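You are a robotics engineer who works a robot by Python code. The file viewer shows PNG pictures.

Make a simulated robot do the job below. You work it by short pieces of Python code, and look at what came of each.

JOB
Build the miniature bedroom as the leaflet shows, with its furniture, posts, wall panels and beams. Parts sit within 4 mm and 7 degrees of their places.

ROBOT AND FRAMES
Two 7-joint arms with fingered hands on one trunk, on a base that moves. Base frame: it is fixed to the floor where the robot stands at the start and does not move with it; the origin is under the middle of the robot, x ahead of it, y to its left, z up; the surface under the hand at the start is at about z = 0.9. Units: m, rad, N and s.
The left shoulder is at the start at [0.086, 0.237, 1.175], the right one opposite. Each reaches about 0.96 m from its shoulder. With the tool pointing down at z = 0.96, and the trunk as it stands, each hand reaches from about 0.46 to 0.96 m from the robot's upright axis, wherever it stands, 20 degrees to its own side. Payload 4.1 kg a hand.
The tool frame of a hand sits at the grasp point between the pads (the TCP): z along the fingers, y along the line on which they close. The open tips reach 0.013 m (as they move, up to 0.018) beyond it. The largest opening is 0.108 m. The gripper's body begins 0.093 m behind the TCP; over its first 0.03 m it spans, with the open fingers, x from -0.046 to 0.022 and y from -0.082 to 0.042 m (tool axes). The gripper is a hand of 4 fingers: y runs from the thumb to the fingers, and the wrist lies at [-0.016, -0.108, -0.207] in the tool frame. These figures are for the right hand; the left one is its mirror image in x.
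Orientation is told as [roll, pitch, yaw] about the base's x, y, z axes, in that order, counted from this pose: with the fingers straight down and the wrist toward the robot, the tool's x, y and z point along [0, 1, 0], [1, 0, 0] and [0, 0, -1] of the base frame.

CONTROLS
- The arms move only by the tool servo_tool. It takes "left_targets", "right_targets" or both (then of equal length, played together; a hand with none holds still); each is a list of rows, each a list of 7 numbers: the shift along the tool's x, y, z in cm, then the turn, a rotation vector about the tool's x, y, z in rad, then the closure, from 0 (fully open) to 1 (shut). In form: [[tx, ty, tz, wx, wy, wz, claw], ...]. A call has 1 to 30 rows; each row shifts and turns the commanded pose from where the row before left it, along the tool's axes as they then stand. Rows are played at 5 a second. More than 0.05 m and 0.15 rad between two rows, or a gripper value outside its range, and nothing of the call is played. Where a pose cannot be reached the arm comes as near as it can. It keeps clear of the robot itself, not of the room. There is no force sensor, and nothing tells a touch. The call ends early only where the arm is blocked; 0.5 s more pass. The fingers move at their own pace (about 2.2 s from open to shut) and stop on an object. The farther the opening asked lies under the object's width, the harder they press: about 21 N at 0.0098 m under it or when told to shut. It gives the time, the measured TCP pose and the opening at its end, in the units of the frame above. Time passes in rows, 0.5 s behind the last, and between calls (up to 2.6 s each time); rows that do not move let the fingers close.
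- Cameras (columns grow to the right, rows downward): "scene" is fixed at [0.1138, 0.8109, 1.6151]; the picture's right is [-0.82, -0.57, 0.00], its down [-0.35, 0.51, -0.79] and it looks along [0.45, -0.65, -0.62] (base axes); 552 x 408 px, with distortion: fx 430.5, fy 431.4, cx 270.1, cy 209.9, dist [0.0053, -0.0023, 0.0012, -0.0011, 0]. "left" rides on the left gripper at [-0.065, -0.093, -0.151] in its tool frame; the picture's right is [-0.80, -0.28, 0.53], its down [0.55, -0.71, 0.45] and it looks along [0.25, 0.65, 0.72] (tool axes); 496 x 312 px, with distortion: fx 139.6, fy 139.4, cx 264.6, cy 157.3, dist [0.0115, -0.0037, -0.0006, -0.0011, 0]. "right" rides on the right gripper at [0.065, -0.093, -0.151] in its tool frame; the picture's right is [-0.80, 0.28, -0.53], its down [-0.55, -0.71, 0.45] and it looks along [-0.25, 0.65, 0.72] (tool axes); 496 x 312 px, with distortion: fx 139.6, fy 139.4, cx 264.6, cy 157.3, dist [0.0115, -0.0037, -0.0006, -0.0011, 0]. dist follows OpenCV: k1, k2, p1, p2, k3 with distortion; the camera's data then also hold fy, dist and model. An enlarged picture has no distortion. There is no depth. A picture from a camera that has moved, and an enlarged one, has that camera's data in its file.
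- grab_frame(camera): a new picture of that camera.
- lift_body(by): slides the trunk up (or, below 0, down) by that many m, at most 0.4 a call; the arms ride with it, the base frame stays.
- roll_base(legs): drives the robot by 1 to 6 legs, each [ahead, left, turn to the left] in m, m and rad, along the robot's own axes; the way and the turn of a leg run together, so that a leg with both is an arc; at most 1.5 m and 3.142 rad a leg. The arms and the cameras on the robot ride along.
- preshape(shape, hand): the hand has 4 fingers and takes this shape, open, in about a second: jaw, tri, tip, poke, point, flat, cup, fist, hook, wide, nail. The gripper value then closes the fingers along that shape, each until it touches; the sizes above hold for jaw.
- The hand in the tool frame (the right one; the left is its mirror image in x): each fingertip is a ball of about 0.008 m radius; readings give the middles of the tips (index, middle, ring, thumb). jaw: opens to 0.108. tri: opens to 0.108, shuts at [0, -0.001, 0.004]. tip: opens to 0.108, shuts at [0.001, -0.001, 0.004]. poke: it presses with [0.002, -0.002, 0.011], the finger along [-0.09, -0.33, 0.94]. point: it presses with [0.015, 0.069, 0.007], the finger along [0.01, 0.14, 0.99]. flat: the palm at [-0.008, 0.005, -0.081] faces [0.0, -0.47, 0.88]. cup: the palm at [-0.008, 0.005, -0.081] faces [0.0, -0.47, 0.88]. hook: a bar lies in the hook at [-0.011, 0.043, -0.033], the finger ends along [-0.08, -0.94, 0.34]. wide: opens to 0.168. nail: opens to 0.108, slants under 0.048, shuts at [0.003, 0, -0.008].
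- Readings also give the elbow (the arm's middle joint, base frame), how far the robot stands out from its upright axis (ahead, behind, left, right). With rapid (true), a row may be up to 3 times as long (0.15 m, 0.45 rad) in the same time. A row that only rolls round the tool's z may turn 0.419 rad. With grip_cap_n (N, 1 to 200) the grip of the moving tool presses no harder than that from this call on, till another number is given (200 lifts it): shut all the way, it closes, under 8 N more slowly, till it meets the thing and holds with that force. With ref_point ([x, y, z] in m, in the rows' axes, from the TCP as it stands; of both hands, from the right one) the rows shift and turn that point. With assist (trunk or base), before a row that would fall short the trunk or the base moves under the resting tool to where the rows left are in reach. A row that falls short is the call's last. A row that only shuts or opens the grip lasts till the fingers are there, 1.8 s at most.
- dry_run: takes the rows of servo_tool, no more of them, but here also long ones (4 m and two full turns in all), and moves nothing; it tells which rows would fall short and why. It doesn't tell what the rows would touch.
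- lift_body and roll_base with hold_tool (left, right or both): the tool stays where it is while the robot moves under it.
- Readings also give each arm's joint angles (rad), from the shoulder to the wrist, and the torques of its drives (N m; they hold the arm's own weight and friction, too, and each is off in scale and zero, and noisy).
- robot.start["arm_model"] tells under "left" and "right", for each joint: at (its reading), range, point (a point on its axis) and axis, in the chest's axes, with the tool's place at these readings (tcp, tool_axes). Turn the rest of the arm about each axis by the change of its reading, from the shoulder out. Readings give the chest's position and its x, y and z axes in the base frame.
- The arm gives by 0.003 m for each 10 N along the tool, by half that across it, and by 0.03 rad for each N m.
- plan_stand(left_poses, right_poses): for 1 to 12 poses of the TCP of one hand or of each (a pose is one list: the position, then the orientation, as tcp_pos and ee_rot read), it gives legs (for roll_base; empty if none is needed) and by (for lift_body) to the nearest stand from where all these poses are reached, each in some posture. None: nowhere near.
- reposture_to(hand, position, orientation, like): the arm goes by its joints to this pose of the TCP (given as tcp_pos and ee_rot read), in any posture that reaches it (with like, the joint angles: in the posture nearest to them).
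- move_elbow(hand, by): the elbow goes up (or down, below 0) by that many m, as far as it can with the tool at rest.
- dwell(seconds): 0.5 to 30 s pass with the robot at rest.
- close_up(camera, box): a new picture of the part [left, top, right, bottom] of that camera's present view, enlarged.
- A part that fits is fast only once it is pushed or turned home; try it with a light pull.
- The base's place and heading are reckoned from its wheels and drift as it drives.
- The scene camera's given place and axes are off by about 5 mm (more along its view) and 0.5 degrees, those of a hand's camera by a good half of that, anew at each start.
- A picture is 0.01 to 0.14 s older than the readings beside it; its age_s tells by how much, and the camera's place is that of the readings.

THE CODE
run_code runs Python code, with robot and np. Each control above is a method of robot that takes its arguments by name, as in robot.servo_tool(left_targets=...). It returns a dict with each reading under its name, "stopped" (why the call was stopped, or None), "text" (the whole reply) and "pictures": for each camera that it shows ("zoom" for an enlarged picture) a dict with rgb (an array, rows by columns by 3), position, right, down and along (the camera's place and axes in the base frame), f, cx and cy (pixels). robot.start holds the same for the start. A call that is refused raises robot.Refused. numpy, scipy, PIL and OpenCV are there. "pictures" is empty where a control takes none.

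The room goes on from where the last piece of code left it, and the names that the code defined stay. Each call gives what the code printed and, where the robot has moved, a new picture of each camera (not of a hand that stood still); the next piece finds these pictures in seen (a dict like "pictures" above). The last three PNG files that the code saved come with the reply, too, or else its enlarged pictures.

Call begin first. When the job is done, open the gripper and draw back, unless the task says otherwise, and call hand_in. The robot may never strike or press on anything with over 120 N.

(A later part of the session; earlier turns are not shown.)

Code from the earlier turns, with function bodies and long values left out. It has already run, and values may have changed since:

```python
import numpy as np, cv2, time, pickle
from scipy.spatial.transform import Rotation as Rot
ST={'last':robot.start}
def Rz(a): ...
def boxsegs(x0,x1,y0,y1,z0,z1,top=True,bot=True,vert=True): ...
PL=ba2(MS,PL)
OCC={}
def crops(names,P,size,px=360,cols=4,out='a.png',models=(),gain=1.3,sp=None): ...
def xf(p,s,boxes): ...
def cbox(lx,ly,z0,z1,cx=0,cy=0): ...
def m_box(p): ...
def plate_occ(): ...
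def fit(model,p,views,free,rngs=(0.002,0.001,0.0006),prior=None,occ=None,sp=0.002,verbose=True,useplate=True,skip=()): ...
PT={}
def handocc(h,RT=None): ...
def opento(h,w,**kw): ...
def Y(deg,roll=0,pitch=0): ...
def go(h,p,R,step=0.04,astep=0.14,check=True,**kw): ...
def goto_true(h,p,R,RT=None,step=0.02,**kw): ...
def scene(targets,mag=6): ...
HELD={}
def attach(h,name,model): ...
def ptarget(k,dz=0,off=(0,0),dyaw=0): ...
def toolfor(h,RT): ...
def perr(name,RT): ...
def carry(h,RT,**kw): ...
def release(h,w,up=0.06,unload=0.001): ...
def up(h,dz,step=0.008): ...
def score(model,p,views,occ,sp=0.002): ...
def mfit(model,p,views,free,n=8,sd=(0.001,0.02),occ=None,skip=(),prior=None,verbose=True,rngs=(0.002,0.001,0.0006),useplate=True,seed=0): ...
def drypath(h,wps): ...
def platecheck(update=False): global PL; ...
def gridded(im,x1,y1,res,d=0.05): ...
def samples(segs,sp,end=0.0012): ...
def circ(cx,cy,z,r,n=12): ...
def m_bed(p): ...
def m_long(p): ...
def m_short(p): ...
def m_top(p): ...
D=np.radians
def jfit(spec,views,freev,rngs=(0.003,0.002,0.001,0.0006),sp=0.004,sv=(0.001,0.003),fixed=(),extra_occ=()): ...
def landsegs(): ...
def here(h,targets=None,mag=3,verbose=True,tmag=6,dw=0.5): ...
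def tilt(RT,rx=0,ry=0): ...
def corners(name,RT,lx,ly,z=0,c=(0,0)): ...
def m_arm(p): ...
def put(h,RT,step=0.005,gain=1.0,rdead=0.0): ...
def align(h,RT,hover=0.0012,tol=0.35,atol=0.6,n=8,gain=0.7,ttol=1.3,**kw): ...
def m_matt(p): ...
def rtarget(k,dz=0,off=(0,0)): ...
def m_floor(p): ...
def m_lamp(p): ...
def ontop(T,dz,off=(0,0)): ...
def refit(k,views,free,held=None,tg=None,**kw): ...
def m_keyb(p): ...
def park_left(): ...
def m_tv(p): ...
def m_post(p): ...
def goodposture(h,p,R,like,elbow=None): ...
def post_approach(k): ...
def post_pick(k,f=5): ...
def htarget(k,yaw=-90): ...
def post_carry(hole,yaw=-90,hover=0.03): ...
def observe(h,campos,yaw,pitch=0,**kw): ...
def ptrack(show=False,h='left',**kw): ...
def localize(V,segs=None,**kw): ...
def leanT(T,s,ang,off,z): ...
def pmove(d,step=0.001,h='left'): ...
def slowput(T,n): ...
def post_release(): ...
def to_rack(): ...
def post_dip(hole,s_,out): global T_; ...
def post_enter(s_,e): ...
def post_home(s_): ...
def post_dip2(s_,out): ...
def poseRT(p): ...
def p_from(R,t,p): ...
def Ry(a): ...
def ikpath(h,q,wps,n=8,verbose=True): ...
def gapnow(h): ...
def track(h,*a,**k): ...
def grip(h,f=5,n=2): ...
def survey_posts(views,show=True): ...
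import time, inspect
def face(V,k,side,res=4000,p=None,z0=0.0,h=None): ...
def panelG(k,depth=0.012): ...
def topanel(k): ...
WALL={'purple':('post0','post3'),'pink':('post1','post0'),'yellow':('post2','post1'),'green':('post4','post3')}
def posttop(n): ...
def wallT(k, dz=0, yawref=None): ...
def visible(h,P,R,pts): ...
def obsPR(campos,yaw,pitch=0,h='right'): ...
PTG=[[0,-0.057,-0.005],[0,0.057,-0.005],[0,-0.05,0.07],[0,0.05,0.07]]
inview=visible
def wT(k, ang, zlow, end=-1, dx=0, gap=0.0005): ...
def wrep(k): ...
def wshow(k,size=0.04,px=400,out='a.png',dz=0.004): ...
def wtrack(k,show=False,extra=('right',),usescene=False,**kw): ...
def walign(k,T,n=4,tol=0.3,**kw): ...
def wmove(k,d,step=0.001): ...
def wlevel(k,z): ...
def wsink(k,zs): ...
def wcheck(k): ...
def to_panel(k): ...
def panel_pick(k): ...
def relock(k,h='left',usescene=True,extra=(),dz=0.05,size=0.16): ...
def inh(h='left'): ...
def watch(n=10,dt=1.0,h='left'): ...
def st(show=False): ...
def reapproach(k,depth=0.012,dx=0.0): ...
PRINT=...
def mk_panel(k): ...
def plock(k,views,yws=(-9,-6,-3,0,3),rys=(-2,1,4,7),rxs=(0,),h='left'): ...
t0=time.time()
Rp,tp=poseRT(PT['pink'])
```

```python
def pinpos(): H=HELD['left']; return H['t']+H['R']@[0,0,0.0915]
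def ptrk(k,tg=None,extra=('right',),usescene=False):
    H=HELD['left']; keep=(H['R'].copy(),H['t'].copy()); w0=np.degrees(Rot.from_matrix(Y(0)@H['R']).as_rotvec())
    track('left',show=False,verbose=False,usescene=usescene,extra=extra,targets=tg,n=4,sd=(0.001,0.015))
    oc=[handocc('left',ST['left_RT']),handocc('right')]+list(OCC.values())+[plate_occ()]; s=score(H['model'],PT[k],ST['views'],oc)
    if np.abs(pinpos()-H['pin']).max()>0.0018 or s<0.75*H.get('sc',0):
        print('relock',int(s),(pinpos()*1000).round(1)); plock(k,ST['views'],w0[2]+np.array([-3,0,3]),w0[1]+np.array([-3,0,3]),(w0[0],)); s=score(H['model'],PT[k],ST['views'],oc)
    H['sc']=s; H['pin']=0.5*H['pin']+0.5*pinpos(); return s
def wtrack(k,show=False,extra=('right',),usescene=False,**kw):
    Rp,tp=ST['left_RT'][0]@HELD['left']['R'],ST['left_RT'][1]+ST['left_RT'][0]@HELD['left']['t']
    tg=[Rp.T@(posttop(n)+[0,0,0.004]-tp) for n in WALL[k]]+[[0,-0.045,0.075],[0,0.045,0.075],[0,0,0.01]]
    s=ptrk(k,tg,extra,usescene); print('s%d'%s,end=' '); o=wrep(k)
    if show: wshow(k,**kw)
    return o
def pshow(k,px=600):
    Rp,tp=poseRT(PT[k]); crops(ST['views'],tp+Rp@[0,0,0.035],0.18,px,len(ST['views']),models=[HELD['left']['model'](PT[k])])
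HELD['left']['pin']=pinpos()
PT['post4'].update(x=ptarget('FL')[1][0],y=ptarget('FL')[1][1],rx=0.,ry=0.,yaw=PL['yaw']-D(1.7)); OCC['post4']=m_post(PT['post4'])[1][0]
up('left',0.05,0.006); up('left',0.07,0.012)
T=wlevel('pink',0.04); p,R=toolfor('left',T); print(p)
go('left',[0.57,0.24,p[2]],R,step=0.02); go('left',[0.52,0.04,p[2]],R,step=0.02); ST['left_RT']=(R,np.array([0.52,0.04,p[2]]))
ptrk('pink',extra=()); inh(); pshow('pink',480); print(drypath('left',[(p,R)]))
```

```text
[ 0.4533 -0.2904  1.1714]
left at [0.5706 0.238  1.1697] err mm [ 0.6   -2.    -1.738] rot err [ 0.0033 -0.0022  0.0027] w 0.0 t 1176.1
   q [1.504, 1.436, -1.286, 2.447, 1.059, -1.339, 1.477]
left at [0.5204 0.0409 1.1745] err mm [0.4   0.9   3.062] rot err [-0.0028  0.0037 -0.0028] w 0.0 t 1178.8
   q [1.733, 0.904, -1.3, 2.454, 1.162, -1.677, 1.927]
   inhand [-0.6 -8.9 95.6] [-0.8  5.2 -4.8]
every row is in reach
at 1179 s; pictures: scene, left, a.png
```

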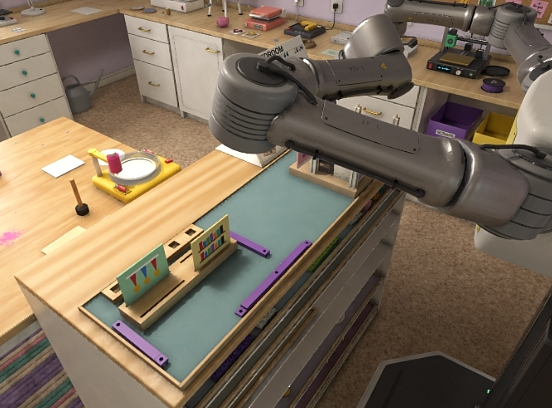

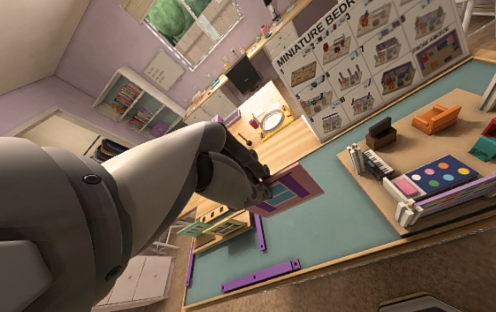

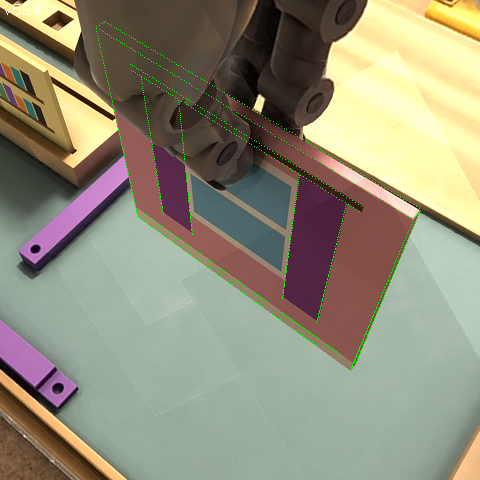

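```python
WT={k:wallT(k) for k in WALL}
T=wlevel('pink',0.04); p,R=toolfor('left',T)
go('left',[0.462,-0.12,p[2]],R,step=0.02); carry('left',T,step=0.02); wtrack('pink')
put('left',wT('pink',3,0.013)); wtrack('pink'); pshow('pink'); wshow('pink',0.05,450,out='b.png')
```

```text
left at [ 0.4611 -0.1181  1.1718] err mm [-0.9     1.9    -0.4779] rot err [-0.0006  0.0047  0.0019] w 0.0 t 1181.8
   q [1.998, 0.466, -1.388, 2.257, 1.314, -1.702, 2.253]
left at [ 0.4538 -0.2917  1.1713] err mm [ 1.1426 -1.1921 -0.9779] rot err [ 0.0008 -0.0023  0.003 ] w 0.0 t 1184.2
   q [2.115, 0.045, -1.372, 1.714, 1.333, -1.679, 2.149]
s915 A(dx,gap,z) [ 0.44 -3.73 40.11] B [ 1.69  4.96 37.69] rot [-1.21 -0.77 -0.61] inhand [-3.  -9.2 93.5]
s878 A(dx,gap,z) [ 0.07  1.47 13.23] B [-0.3  -0.11 19.24] rot [3.   0.2  0.19] inhand [-2.5 -9.3 93.9]
at 1187 s; pictures: scene, left, a.png, b.png
```

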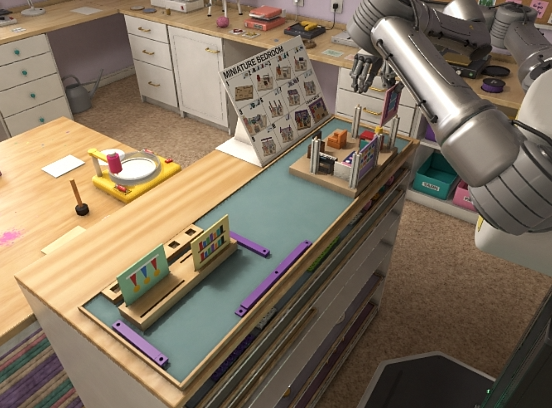

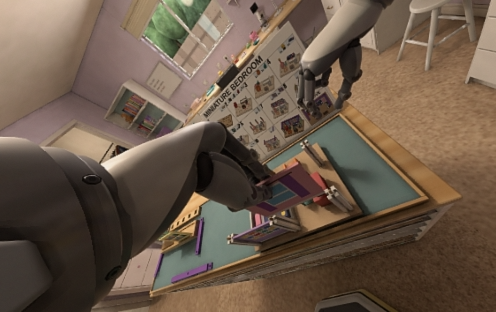

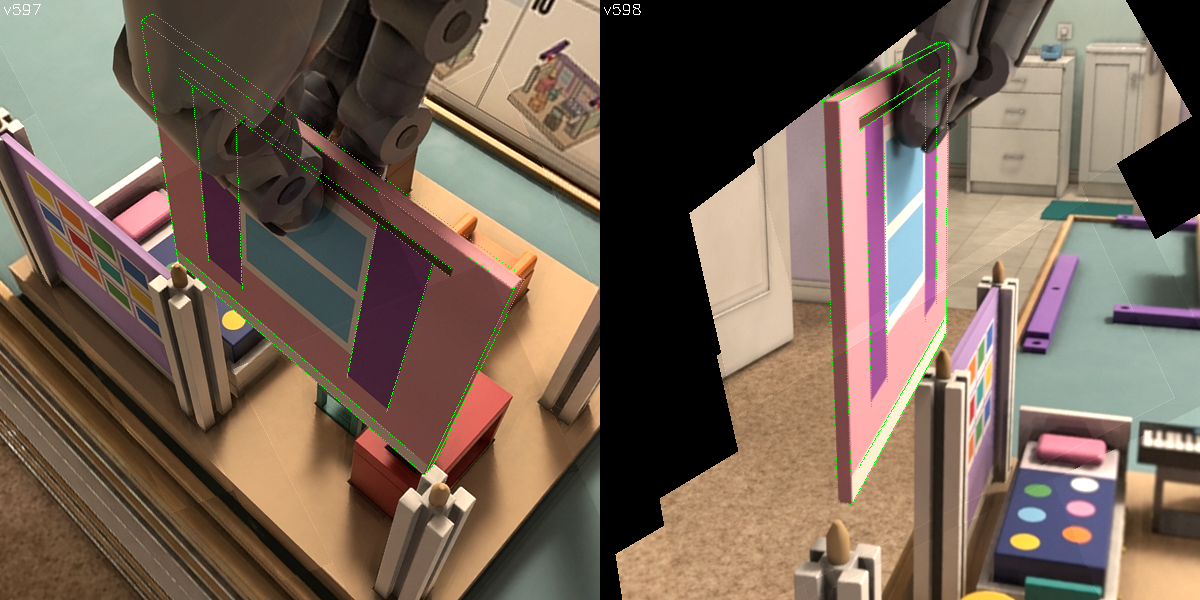

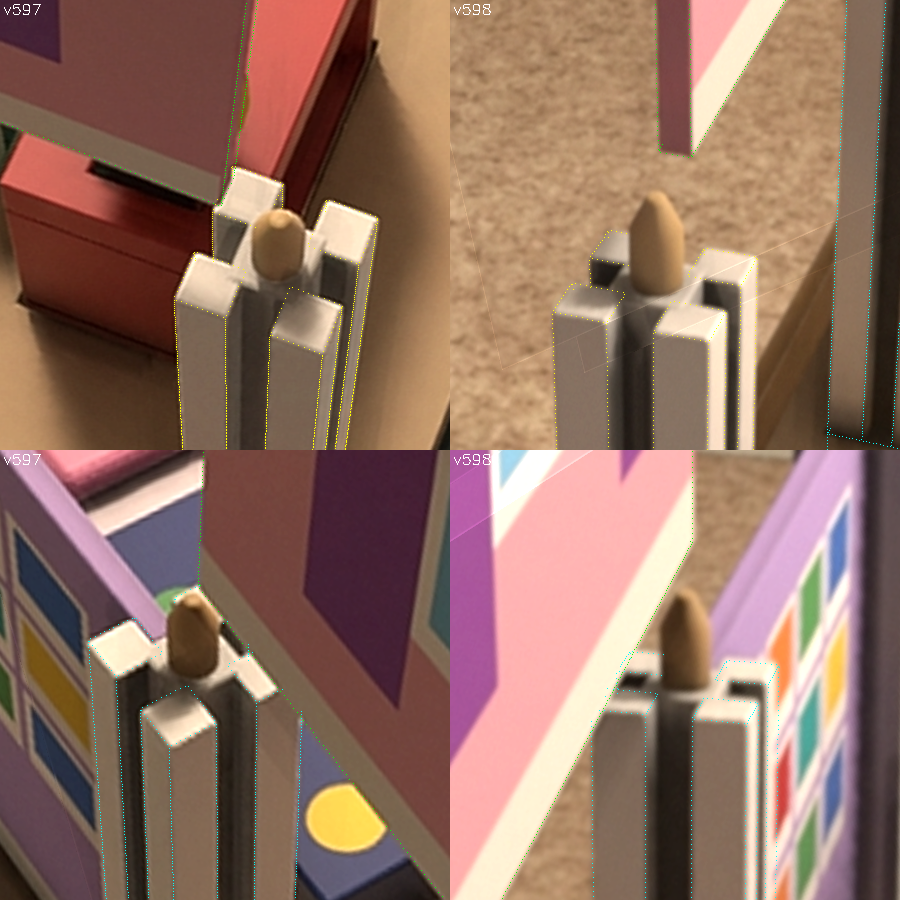

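```python
def wenter(k,o,a=0):
    b=1-a; sg=1 if a==0 else -1   # +y move widens the gap at end 0
    for it in range(10):
        if o[a,2]<-0.9: break
        ok=abs(o[a,0])<0.38 and 0.25<o[a,1]<1.5
        if ok and o[a,2]<2.2 and o[a,2]>0.25: wmove(k,[-o[a,0]*0.5,sg*(0.7-o[a,1])*0.4,-o[a,2]-2.0])
        else: wmove(k,[-o[a,0]*0.8,sg*(0.8-o[a,1])*0.8,1.3-o[a,2]],step=0.002)
        o,w=wtrack(k)
    else: print('first corner not in'); return None
    for it in range(10):
        if o[b,2]<-0.9: return o
        if o[a,2]>-0.5: print('first corner came out'); return None
        ok=abs(o[b,0])<0.42 and o[b,1]>0.2
        if ok and 0.25<o[b,2]<2.2: wmove(k,[-o[b,0]*0.5,0,-o[b,2]-2.2])
        else:
            dyaw=(o[b,0]-o[a,0])/115*sg; R,t=ST['left_RT']; Rp,tp=poseRT(PT[k]); dR=Rz(dyaw*0.85) if abs(o[b,0]-o[a,0])>0.45 else np.eye(3)
            d=np.array([-(o[:,0].mean() if abs(o[b,0]-o[a,0])>0.45 else o[b,0])*0.8,sg*(o[b,1]-0.8)*0.7,1.2-o[b,2]])/1000
            goto_true('left',tp+dR@(t-tp)+WT[k][0]@d,dR@R,step=0.0015)
        o,w=wtrack(k)
    print('second corner not in'); return None
o,w=wrep('pink'); o=wenter('pink',o); wshow('pink',0.04,450)
```

```text
A(dx,gap,z) [ 0.07  1.47 13.23] B [-0.3  -0.11 19.24] rot [3.   0.2  0.19] inhand [-2.5 -9.3 93.9]
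s844 A(dx,gap,z) [0.65 0.68 1.92] B [0.35 0.69 8.1 ] rot [3.08 0.23 0.16] inhand [-2.4 -9.3 94. ]
s875 A(dx,gap,z) [-0.6   1.22  1.82] B [-0.91  0.15  7.95] rot [3.06 0.22 0.16] inhand [-2.4 -9.3 94. ]
s860 A(dx,gap,z) [ 2.06  3.14 -0.47] B [-0.23 -1.59  8.2 ] rot [ 4.33 -0.33  1.13] inhand [-0.4 -8.4 93.8]
s855 A(dx,gap,z) [-0.86  0.48  1.92] B [-1.58  1.02 10.26] rot [ 4.16 -0.12  0.36] inhand [-0.7 -8.5 93.8]
s862 A(dx,gap,z) [-0.47  0.07  1.26] B [-1.26  1.43  9.53] rot [4.13 0.14 0.4 ] inhand [-0.8 -8.9 93.7]
s866 A(dx,gap,z) [-0.31  1.28  0.92] B [-1.01  0.22  9.28] rot [ 4.16 -0.16  0.34] inhand [-0.7 -8.3 93.9]
s853 A(dx,gap,z) [-0.32 -0.48 -0.72] B [-0.61  1.84  5.18] rot [2.94 0.38 0.15] inhand [-2.8 -9.2 94. ]
s868 A(dx,gap,z) [-0.59  0.08  1.12] B [-0.97  1.28  7.26] rot [3.06 0.56 0.2 ] inhand [-2.6 -9.6 93.7]
s881 A(dx,gap,z) [-0.04 -0.19  1.13] B [-0.49  1.52  6.57] rot [2.71 0.36 0.23] inhand [-3.1 -9.4 94. ]
s891 A(dx,gap,z) [-0.29  1.25  0.77] B [-0.78  0.1   6.64] rot [2.93 0.33 0.25] inhand [-2.8 -9.2 94.1]
first corner not in
at 1201 s; pictures: scene, left, a.png
```

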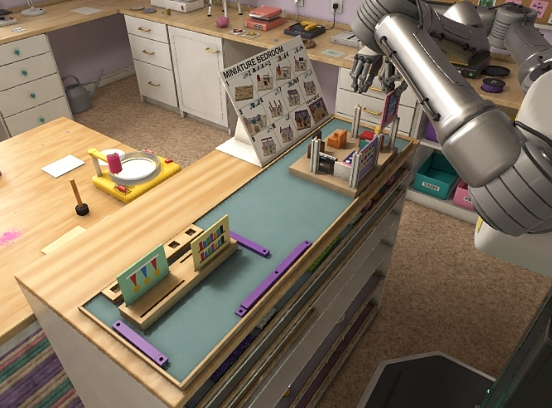

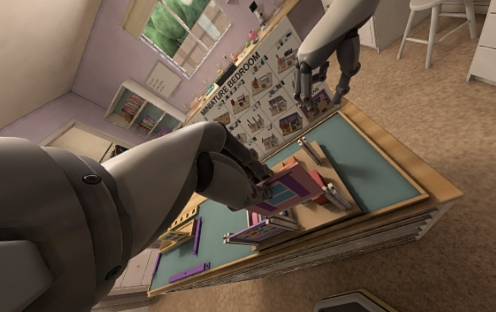

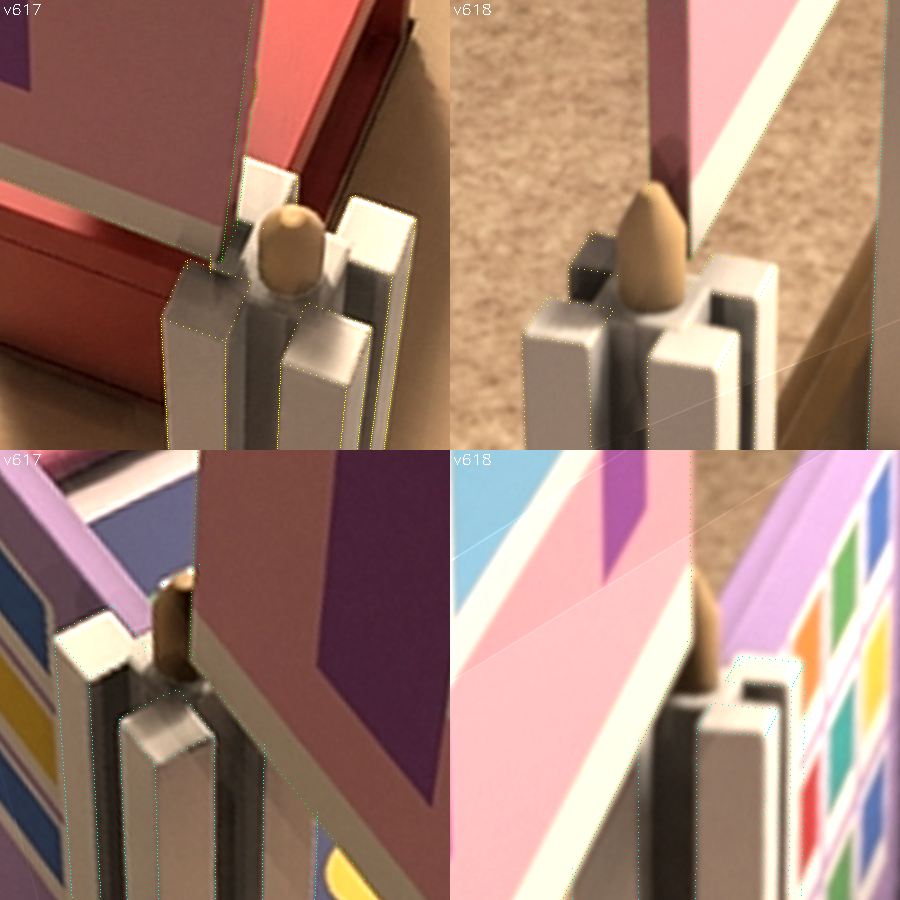

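```python
wmove('pink',[0.25,0,-3.5]); o,w=wtrack('pink'); wshow('pink',0.04,450)
```

```text
s819 A(dx,gap,z) [ 0.5   2.95 -3.4 ] B [-0.51 -1.48  4.39] rot [ 3.88 -0.02  0.5 ] inhand [-1.4 -8.6 93.9]
at 1203 s; pictures: scene, left, a.png
```

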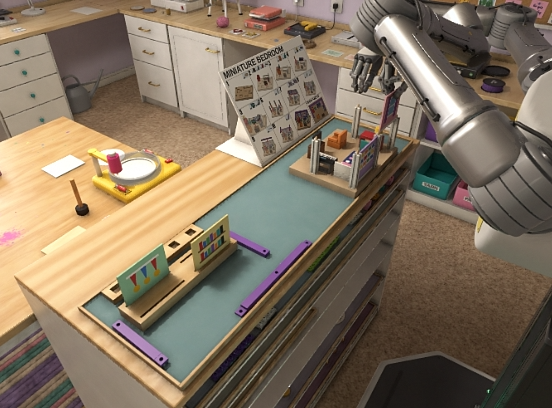

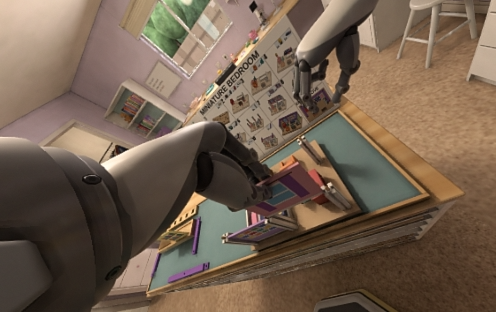

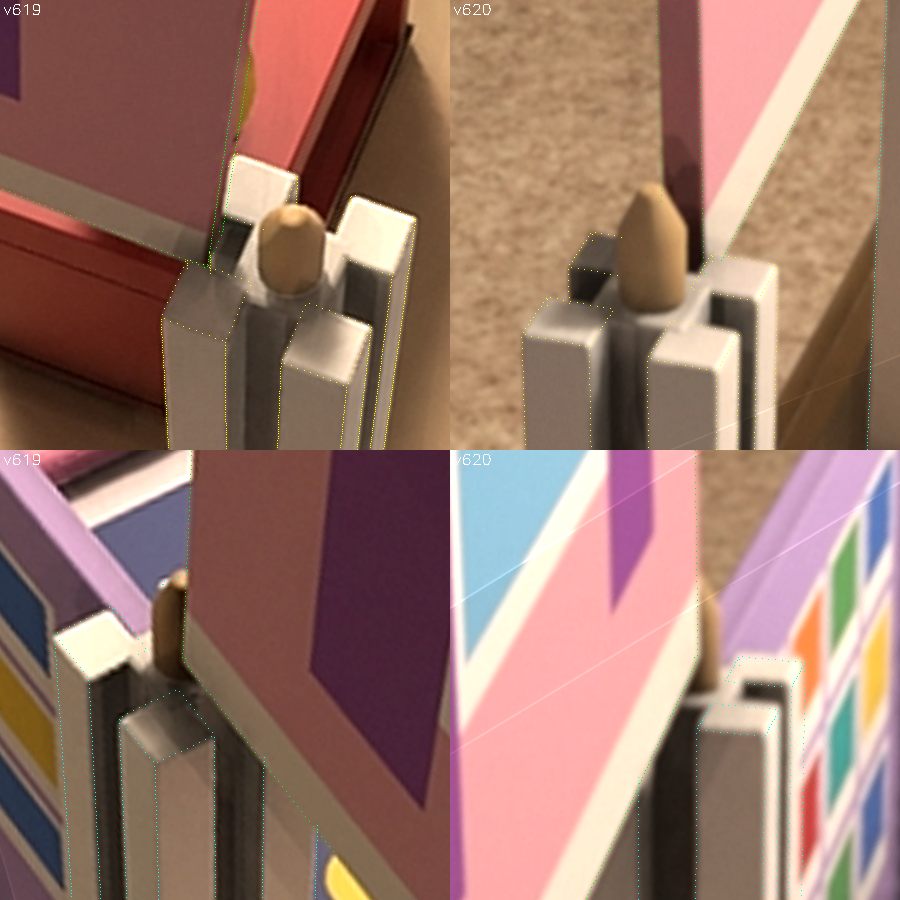

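```python
wmove('pink',[0.3,-2.7,-2.6]); o,w=wtrack('pink')
for it in range(6):
    if o[1,2]<-1.3 or o[0,2]>-1.3: break
    if abs(o[1,0])<0.5 and o[1,1]>0.2 and o[1,2]>0: wmove('pink',[-o[1,0]*0.6,(o[1,1]-1.0)*0.5,-o[1,2]-2.8])
    else: wmove('pink',[-o[1,0]*0.9,(o[1,1]-1.1)*0.8,1.0-o[1,2]])
    o,w=wtrack('pink')
wshow('pink',0.04,450)
```

```text
loc v622 inl 650 / 1737 med 0.274 dv [-1.164   0.2255  1.3473  2.1909 -2.1381 -0.9929]
s765 A(dx,gap,z) [ 1.1  -0.24 -4.95] B [0.44 1.69 2.66] rot [ 3.8  -0.16  0.32] inhand [-1.8 -8.9 93.5]
s757 A(dx,gap,z) [ -0.25   1.32 -10.97] B [ 0.86  0.22 -2.19] rot [ 4.38  0.04 -0.55] inhand [-0.6 -8.9 93.7]
at 1207 s; pictures: scene, left, a.png
```

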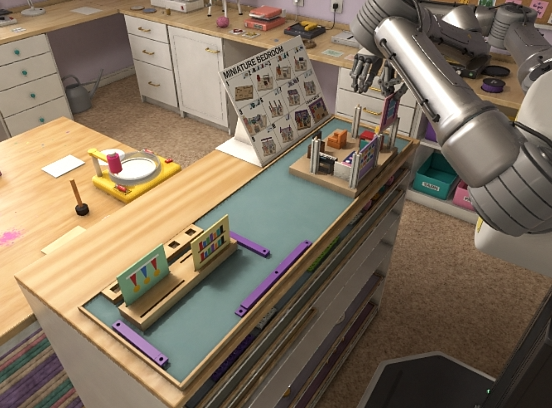

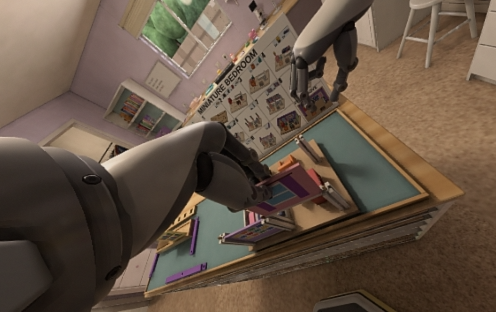

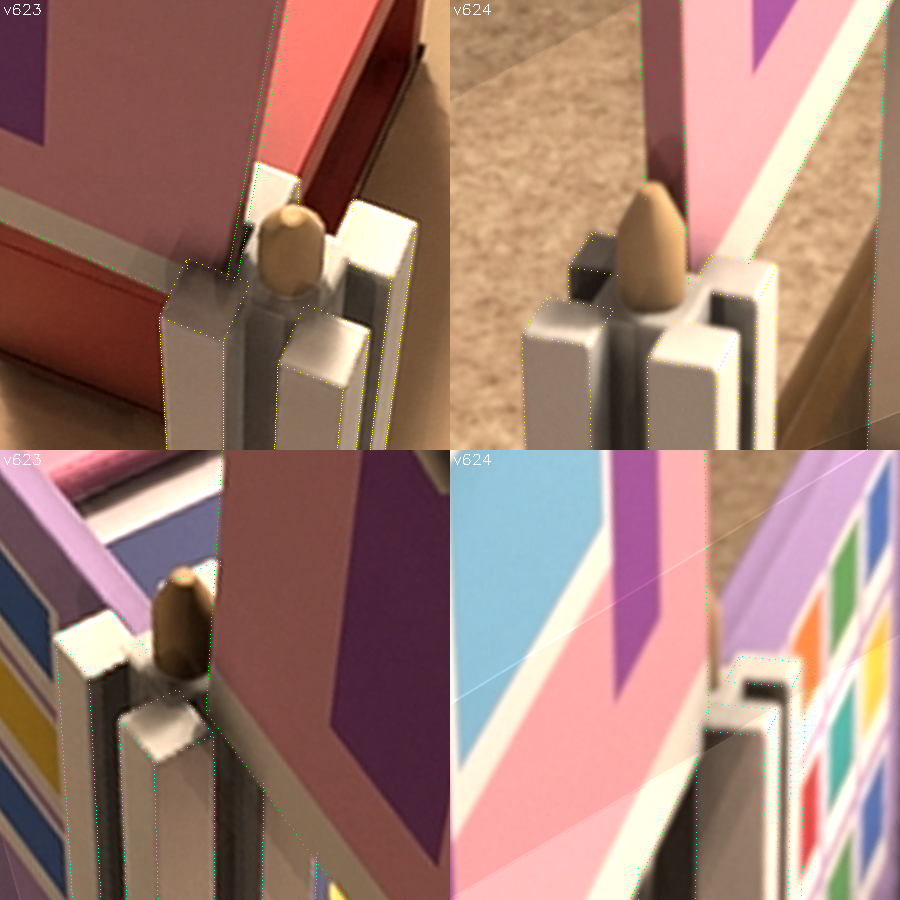

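```python
slowput(wT('pink',2.2,-0.011,gap=0.0003),4); o,w=wtrack('pink')
if o[1,2]<-4:
    slowput(wlevel('pink',-0.014),5); o,w=wtrack('pink')
    if np.abs(o[:,2]+14).max()<2.5: wsink('pink',[-0.025,-0.045])
pshow('pink')
```

```text
s816 A(dx,gap,z) [  0.47   0.29 -11.78] B [ 0.36  0.98 -7.81] rot [1.97 0.15 0.06] inhand [-1.  -9.3 93.9]
s804 A(dx,gap,z) [  0.44   0.82 -13.39] B [  0.42   0.38 -13.5 ] rot [-0.05 -0.43  0.01] inhand [-1.2 -8.7 94. ]
s711 A(dx,gap,z) [ -0.27  -0.32 -25.13] B [ -0.08   1.52 -25.6 ] rot [-0.23 -0.16 -0.1 ] inhand [-1.1 -8.4 94. ]
loc v631 inl 505 / 1273 med 0.258 dv [ 1.1625  2.1293 -0.2221 -8.2991  0.0982 -3.21  ]
s631 A(dx,gap,z) [ -0.55  -0.58 -42.81] B [ -0.26   1.85 -46.56] rot [-1.87  0.14 -0.15] inhand [-3.  -8.8 95. ]
STOP
at 1215 s; pictures: scene, left, a.png
```

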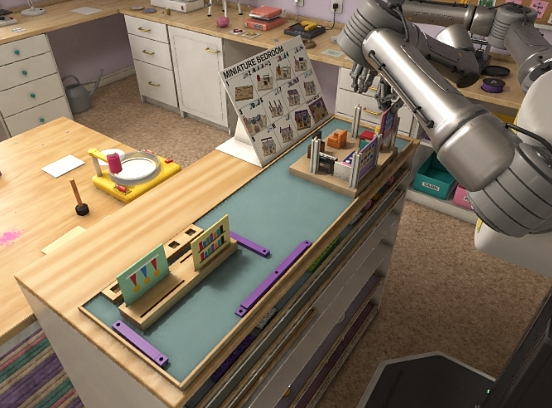

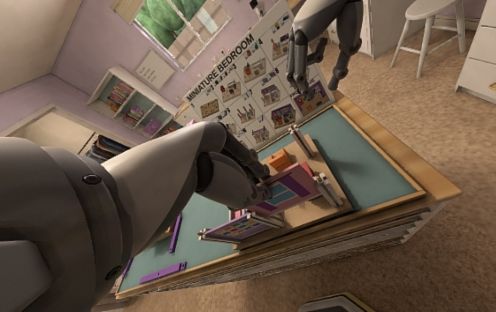

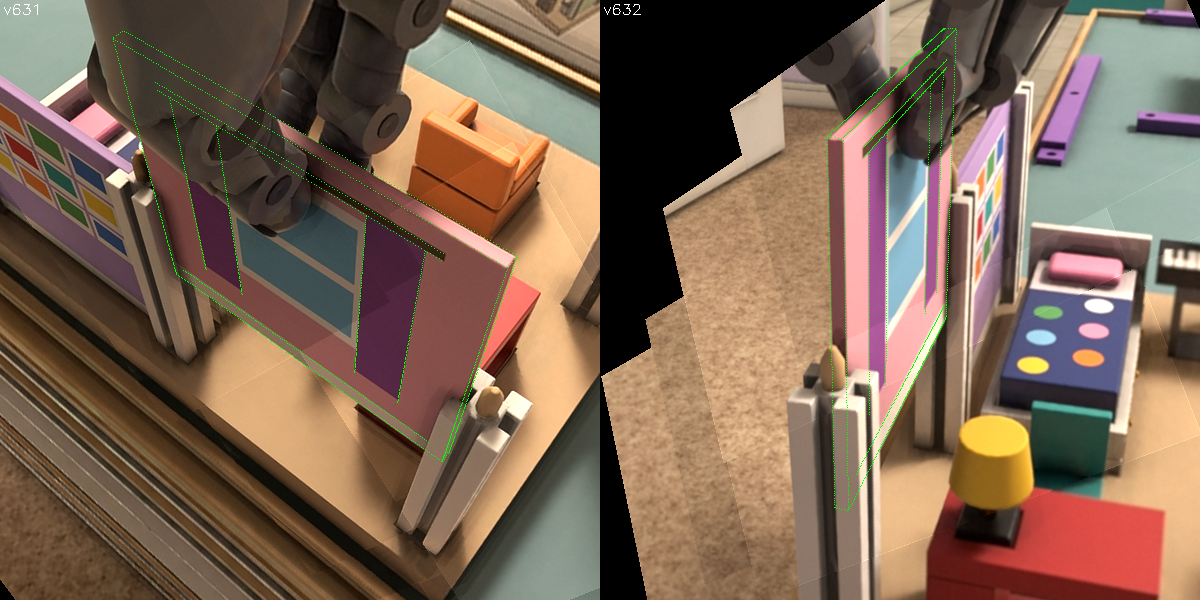

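```python
o,w=wtrack('pink')
put('left',wlevel('pink',o[:,2].mean()/1000-0.002),step=0.002,gain=0.8); o,w=wtrack('pink')
if np.abs(w).max()<1.0: wsink('pink',[-0.058,-0.072])
pshow('pink')
```

```text
loc v633 inl 581 / 1263 med 0.217 dv [ 1.4404  0.5248 -0.691  -3.7011  0.4075 -1.7575]
s645 A(dx,gap,z) [ -0.5   -0.57 -42.8 ] B [ -0.63   1.8  -45.63] rot [-1.41  0.22  0.06] inhand [-2.6 -9.  94.3]
s657 A(dx,gap,z) [ -0.53  -0.27 -45.49] B [ -0.57   1.48 -46.62] rot [-0.56  0.39  0.01] inhand [-3.5 -9.8 94.1]
s663 A(dx,gap,z) [ -0.08  -0.58 -57.45] B [  0.36   1.79 -59.13] rot [-0.84 -0.17 -0.22] inhand [-4.5 -9.5 94.2]
loc v640 inl 761 / 1528 med 0.203 dv [1.1899 1.5781 0.549  1.3139 2.7657 2.8508]
s618 A(dx,gap,z) [ -0.59   0.77 -72.29] B [ -0.05   0.43 -72.38] rot [-0.05 -0.   -0.27] inhand [-4.6 -9.2 94.3]
at 1221 s; pictures: scene, left, a.png
```

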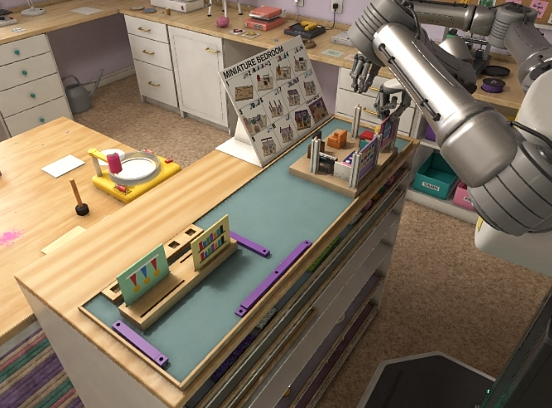

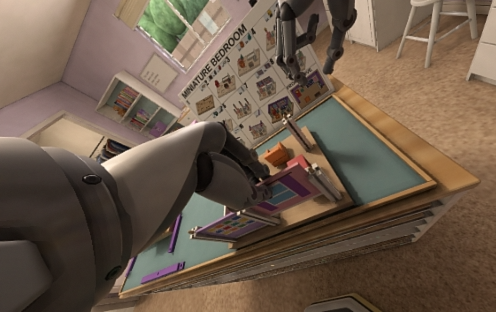

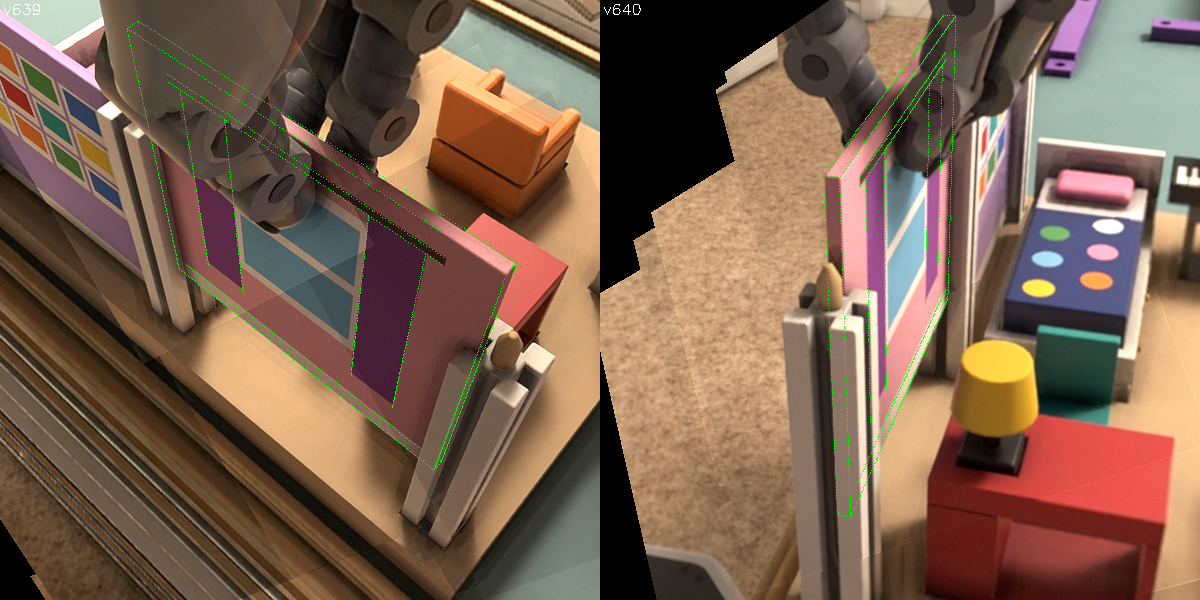

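```python
wmove('pink',[0,0,-14],step=0.003); o,w=wtrack('pink')
if np.abs(o[:,2]+86).max()<2.5:
    wmove('pink',[0,0,-o[:,2].mean()-101],step=0.003); o,w=wtrack('pink')
    if np.abs(o[:,2]+101).max()<2.5:
        wmove('pink',[0,0,-o[:,2].mean()-106]); o,w=wtrack('pink')
pshow('pink')
```

```text
s554 A(dx,gap,z) [ -0.62   0.82 -86.8 ] B [ -0.02   0.38 -86.61] rot [ 0.1  -0.01 -0.3 ] inhand [-5.4 -9.  93.7]
s568 A(dx,gap,z) [ -0.6    0.75 -99.02] B [ -0.06   0.45 -99.5 ] rot [-0.24  0.1  -0.27] inhand [-5.9 -9.2 93.7]
loc v645 inl 444 / 1097 med 0.300 dv [ 1.4819 -0.5531  0.1055 -2.3041 -0.9979  2.3811]
s522 A(dx,gap,z) [  -0.79    0.59 -104.3 ] B [  -1.11    0.62 -104.77] rot [-0.24  0.2   0.16] inhand [-5.2 -8.8 94.5]
at 1227 s; pictures: scene, left, a.png
```

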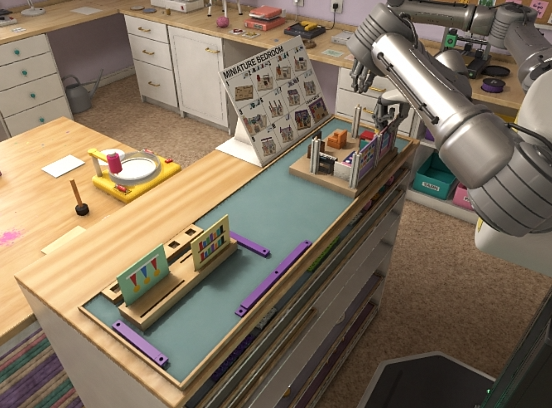

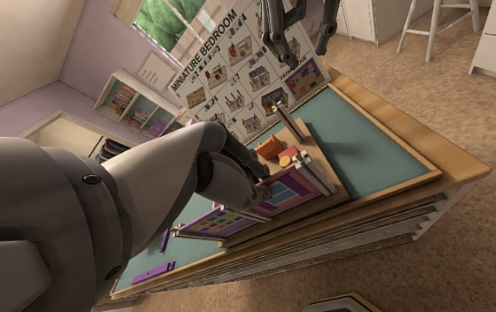

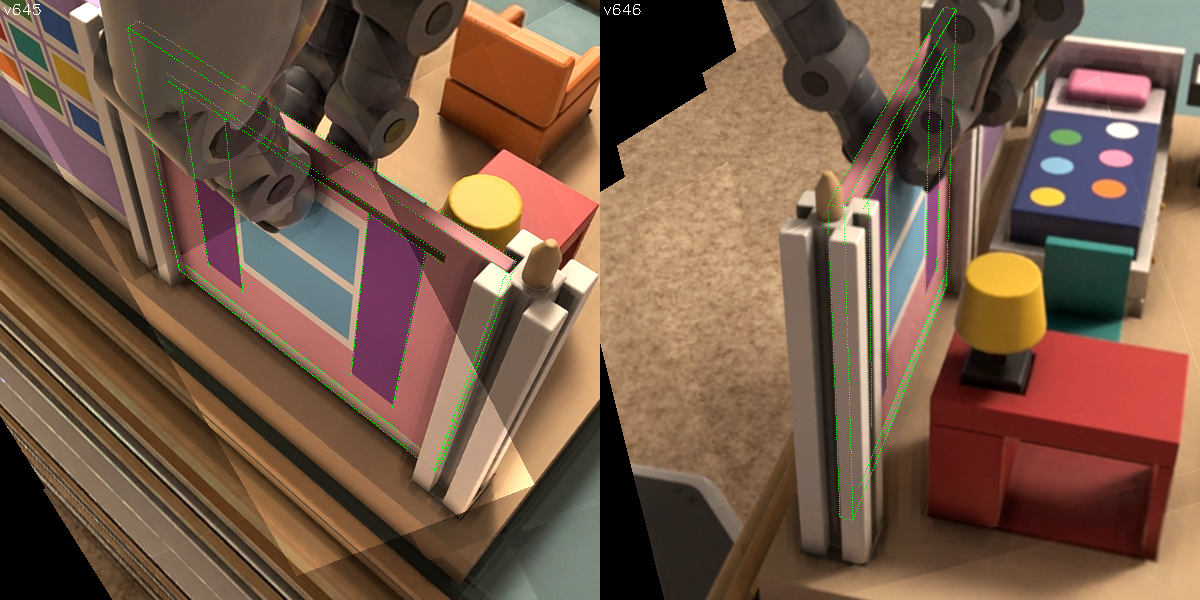

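```python
release('left',0.017,up=0.06,unload=0.0005)
wcheck('pink'); platecheck()
```

```text
ERR mm [-0.55 -5.84  0.46] deg [-0.04 -0.01  0.22]
NM foot [ -0.06  -0.02 -15.77] top [ -0.1    0.05 105.03] yaw 0.0
NR foot [  0.01  -0.27 -15.72] top [  0.09  -0.22 105.08] yaw 0.1
FR foot [ -0.44  -0.39 -15.79] top [ -0.19  -0.03 105.01] yaw 0.9
NL foot [ -0.21  -0.67 -16.03] top [ -0.14  -0.21 104.77] yaw -1.1
FL foot [ -0.     0.   -15.64] top [ -0.61  -0.92 105.16] yaw -2.7
plate shift mm 0.04 0.08 deg -0.013
at 1232 s; pictures: scene, left, a.png
```

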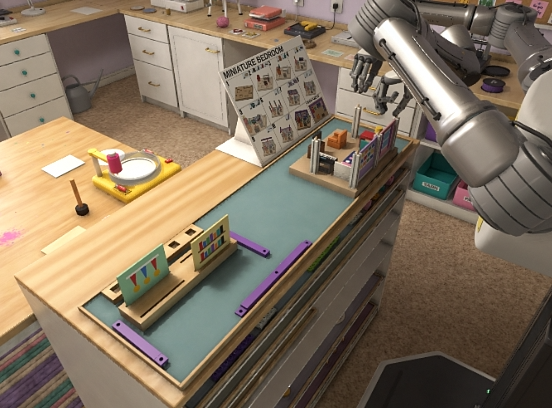

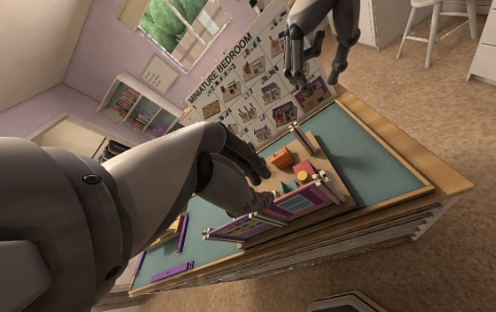

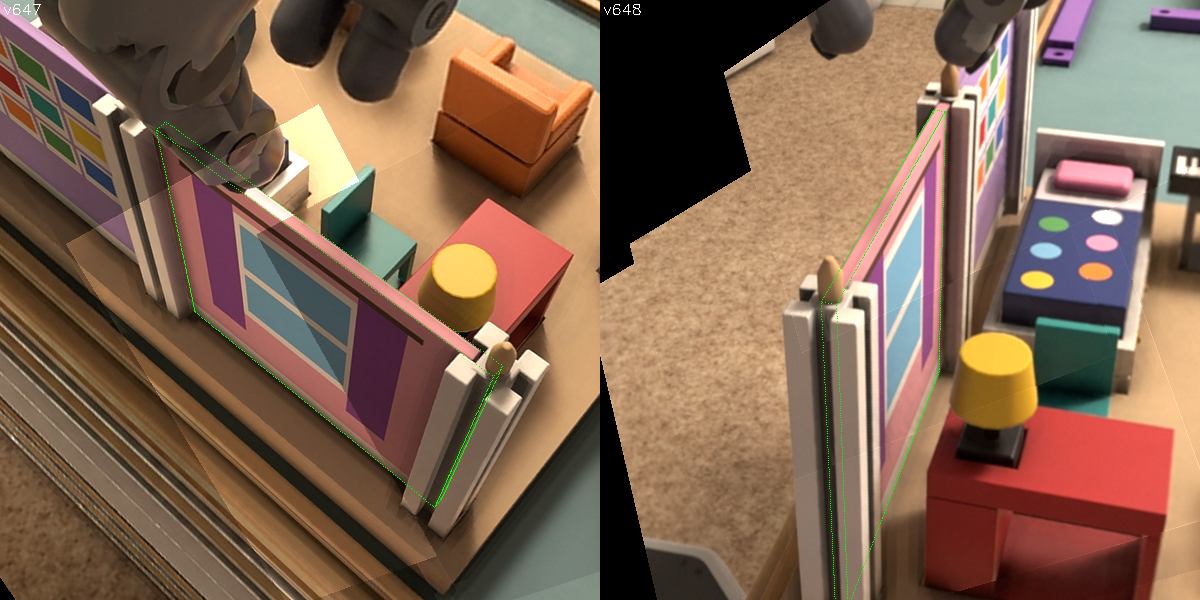

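```python
def wfit(k,views):
    oc=[handocc('left'),handocc('right')]; R,t=wlevel(k,-0.1046); p=p_from(R,t,PT[k])
    PT[k]=mfit(mk_panel(k),p,views,'x y z yaw rx ry'.split(),3,(0.0004,0.003),occ=oc,skip=(k,),verbose=False,prior={a:(p[a],0.0005) for a in 'xyz'},rngs=(0.0015,0.001,0.0006)); OCC[k]=m_box(PT[k])[1][0]
    perr(k,wlevel(k,-0.105))
wfit('pink',ST['views'])
pts=[posttop('post1'),posttop('post2'),posttop('post1')+[0,0,0.12],posttop('post2')+[0,0,0.12],posttop('post2')+[0,0,-0.1]]
for cp,yw,pt in [([0.27,-0.43,1.18],0,18),([0.27,-0.45,1.18],5,18),([0.26,-0.44,1.17],10,18),([0.25,-0.42,1.18],-5,20)]:
    P,R=obsPR(cp,yw,pt); print(P.round(3),yw,pt,inview('right',P,R,pts),drypath('right',[([0.55,-0.56,1.07],Y(45)),(P,R)])[:60])
```

```text
ERR mm [-0.68 -0.38  1.06] deg [-0.1   0.    0.02]
[ 0.405 -0.495  1.065] 0 18 (array([ 0.27, -0.43,  1.18]), [106.0, 77.0, 36.0, 51.0, 79.0]) every row is in reach
[ 0.41  -0.503  1.065] 5 18 (array([ 0.27, -0.45,  1.18]), [106.0, 73.0, 35.0, 53.0, 75.0]) every row is in reach
[ 0.404 -0.481  1.055] 10 18 (array([ 0.26, -0.44,  1.17]), [81.0, 52.0, 47.0, 61.0, 58.0]) every row is in reach
[ 0.383 -0.497  1.07 ] -5 20 (array([ 0.25, -0.42,  1.18]), [108.0, 85.0, 40.0, 51.0, 87.0]) every row is in reach
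at 1232 s; pictures: scene
```

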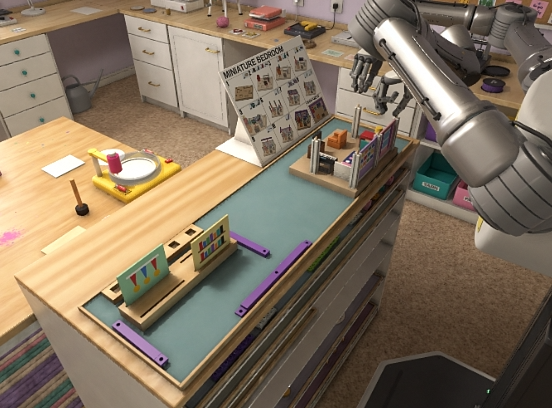

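```python
to_panel('yellow')
P,R=obsPR([0.27,-0.43,1.18],0,18); go('right',[0.55,-0.56,1.07],Y(45)); go('right',P,R)
```

```text
q [2.155, 0.012, -1.454, 1.691, 1.391, -1.62, 2.166]
   q [1.85, 1.023, -1.541, 2.435, 1.15, -1.307, 1.751]
   q [1.665, 1.485, -1.644, 2.3, 1.079, -1.033, 1.332]
left at [0.6054 0.3175 1.0644] err mm [-1.248   0.2803 -2.486 ] rot err [ 0.0011  0.002  -0.0001] w 0.017 t 1239.5
   q [1.527, 1.517, -1.679, 2.262, 0.948, -0.929, 1.311]
mid err [ 0.2812  0.6544 25.9938]
err [ 0.0351  0.3187 -0.6591] [-0.2807 -0.0453  0.0082]
right at [ 0.549  -0.5614  1.0706] err mm [-1.  -1.4  0.6] rot err [-0.0021  0.0064  0.0026] w 0.0255 t 1244.9
   q [0.932, 1.78, -1.002, 1.662, 2.258, -0.974, -0.81]
right at [ 0.4042 -0.4943  1.0663] err mm [-0.9098  0.7     1.171 ] rot err [-0.0009 -0.0058  0.0007] w 0.0255 t 1247.3
   q [0.337, 2.414, -0.899, 2.503, 2.843, 0.365, -0.73]
at 1247 s; pictures: scene, right, left, a.png
```

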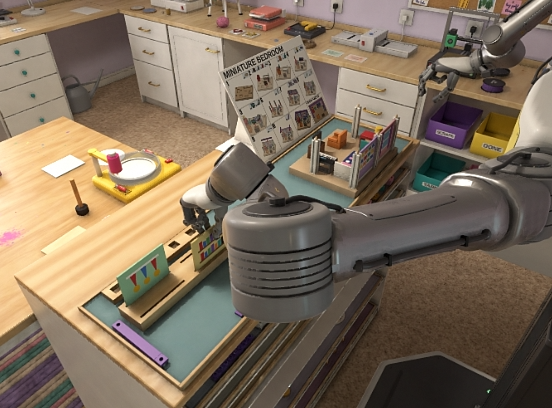

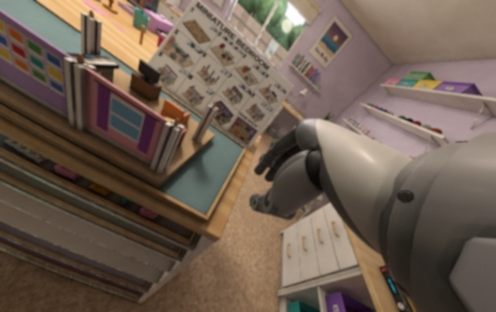

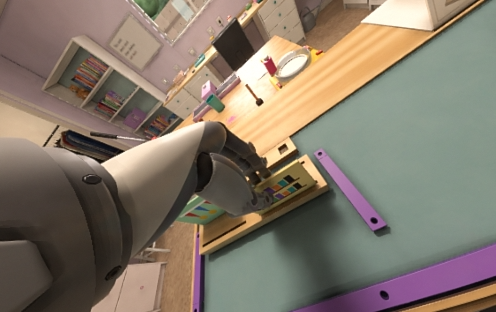

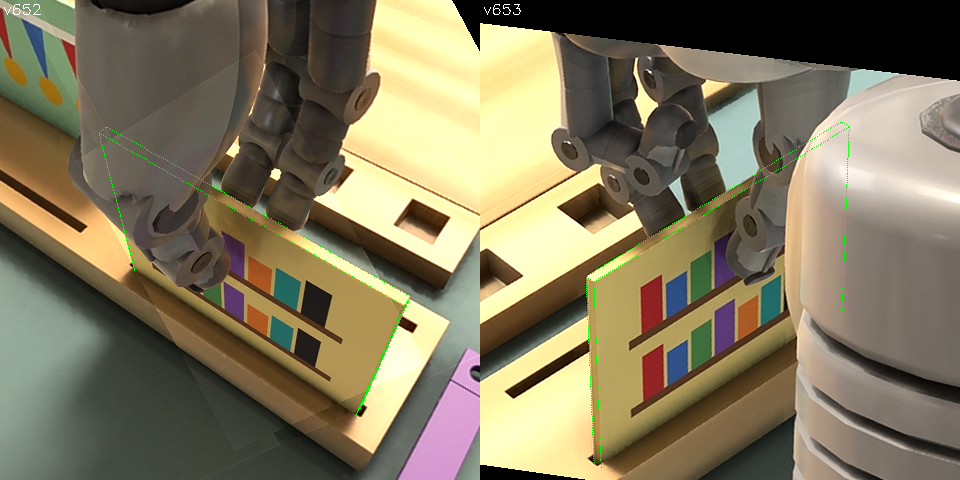

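```python
def panel_pick(k,f):
    here('left',verbose=False)
    topanel(k); OCC.pop(k); attach('left',k,mk_panel(k)); HELD['left']['targets']=PTG+[[0,0,0.05]]; HELD['left']['pin']=pinpos(); inh()
    grip('left',f); up('left',0.009,0.003); watch(2); up('left',0.021,0.004)
    track('left',show=False,verbose=False,usescene=True,n=1); plock(k,ST['views'],(-6,-3,0,3),(-1,2,5)); HELD['left']['pin']=pinpos()
    for i in range(3): watch(2); ptrk(k,extra=(),usescene=True); inh()
    pshow(k,520)
panel_pick('yellow',5)
```

```text
inhand [-0.4 -1.1 94.8] [ 0.3  0.1 -0. ]
grip w 0.0005 [[-9.1, 7.0, 4.3], [10.5, 6.7, 3.0], [27.7, -5.6, -69.4], [-1.0, -9.7, 2.2]]
1252.9 [[-9.1, 7.0, 4.3], [10.5, 6.7, 3.0], [-1.0, -9.7, 2.2]]
1253.9 [[-9.6, 6.2, 4.1], [10.5, 6.7, 3.0], [-1.0, -9.7, 2.2]]
end 1253.9
[1057, 1056, 528, 483, 471, 440, 426, 374]
   inhand [-0.2 -2.8 94.7] [0.5 1.6 3.8]
   pin [-0.9 -0.2  3.2]
1257.1 [[-8.7, 8.4, 3.8], [8.8, 7.1, 3.9], [-0.6, -9.1, 2.6]]
end 1258.1
   inhand [ 1.6 -3.8 94.3] [1.6 2.2 3.6]
1259.6 [[-8.7, 8.4, 3.8], [8.8, 7.1, 3.9], [-0.6, -9.1, 2.6]]
end 1260.6
   inhand [-0.1 -4.1 94.7] [0.6 2.5 3.1]
1262.1 [[-8.7, 8.4, 3.8], [8.8, 7.1, 3.9], [-0.6, -9.1, 2.6]]
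1263.1 [[-8.7, 8.4, 3.8], [10.0, 7.7, 3.6], [-0.6, -9.1, 2.6]]
end 1263.1
   inhand [ 1.4 -3.6 94.5] [1.4 2.1 4.3]
at 1264 s; pictures: scene, left, a.png
```

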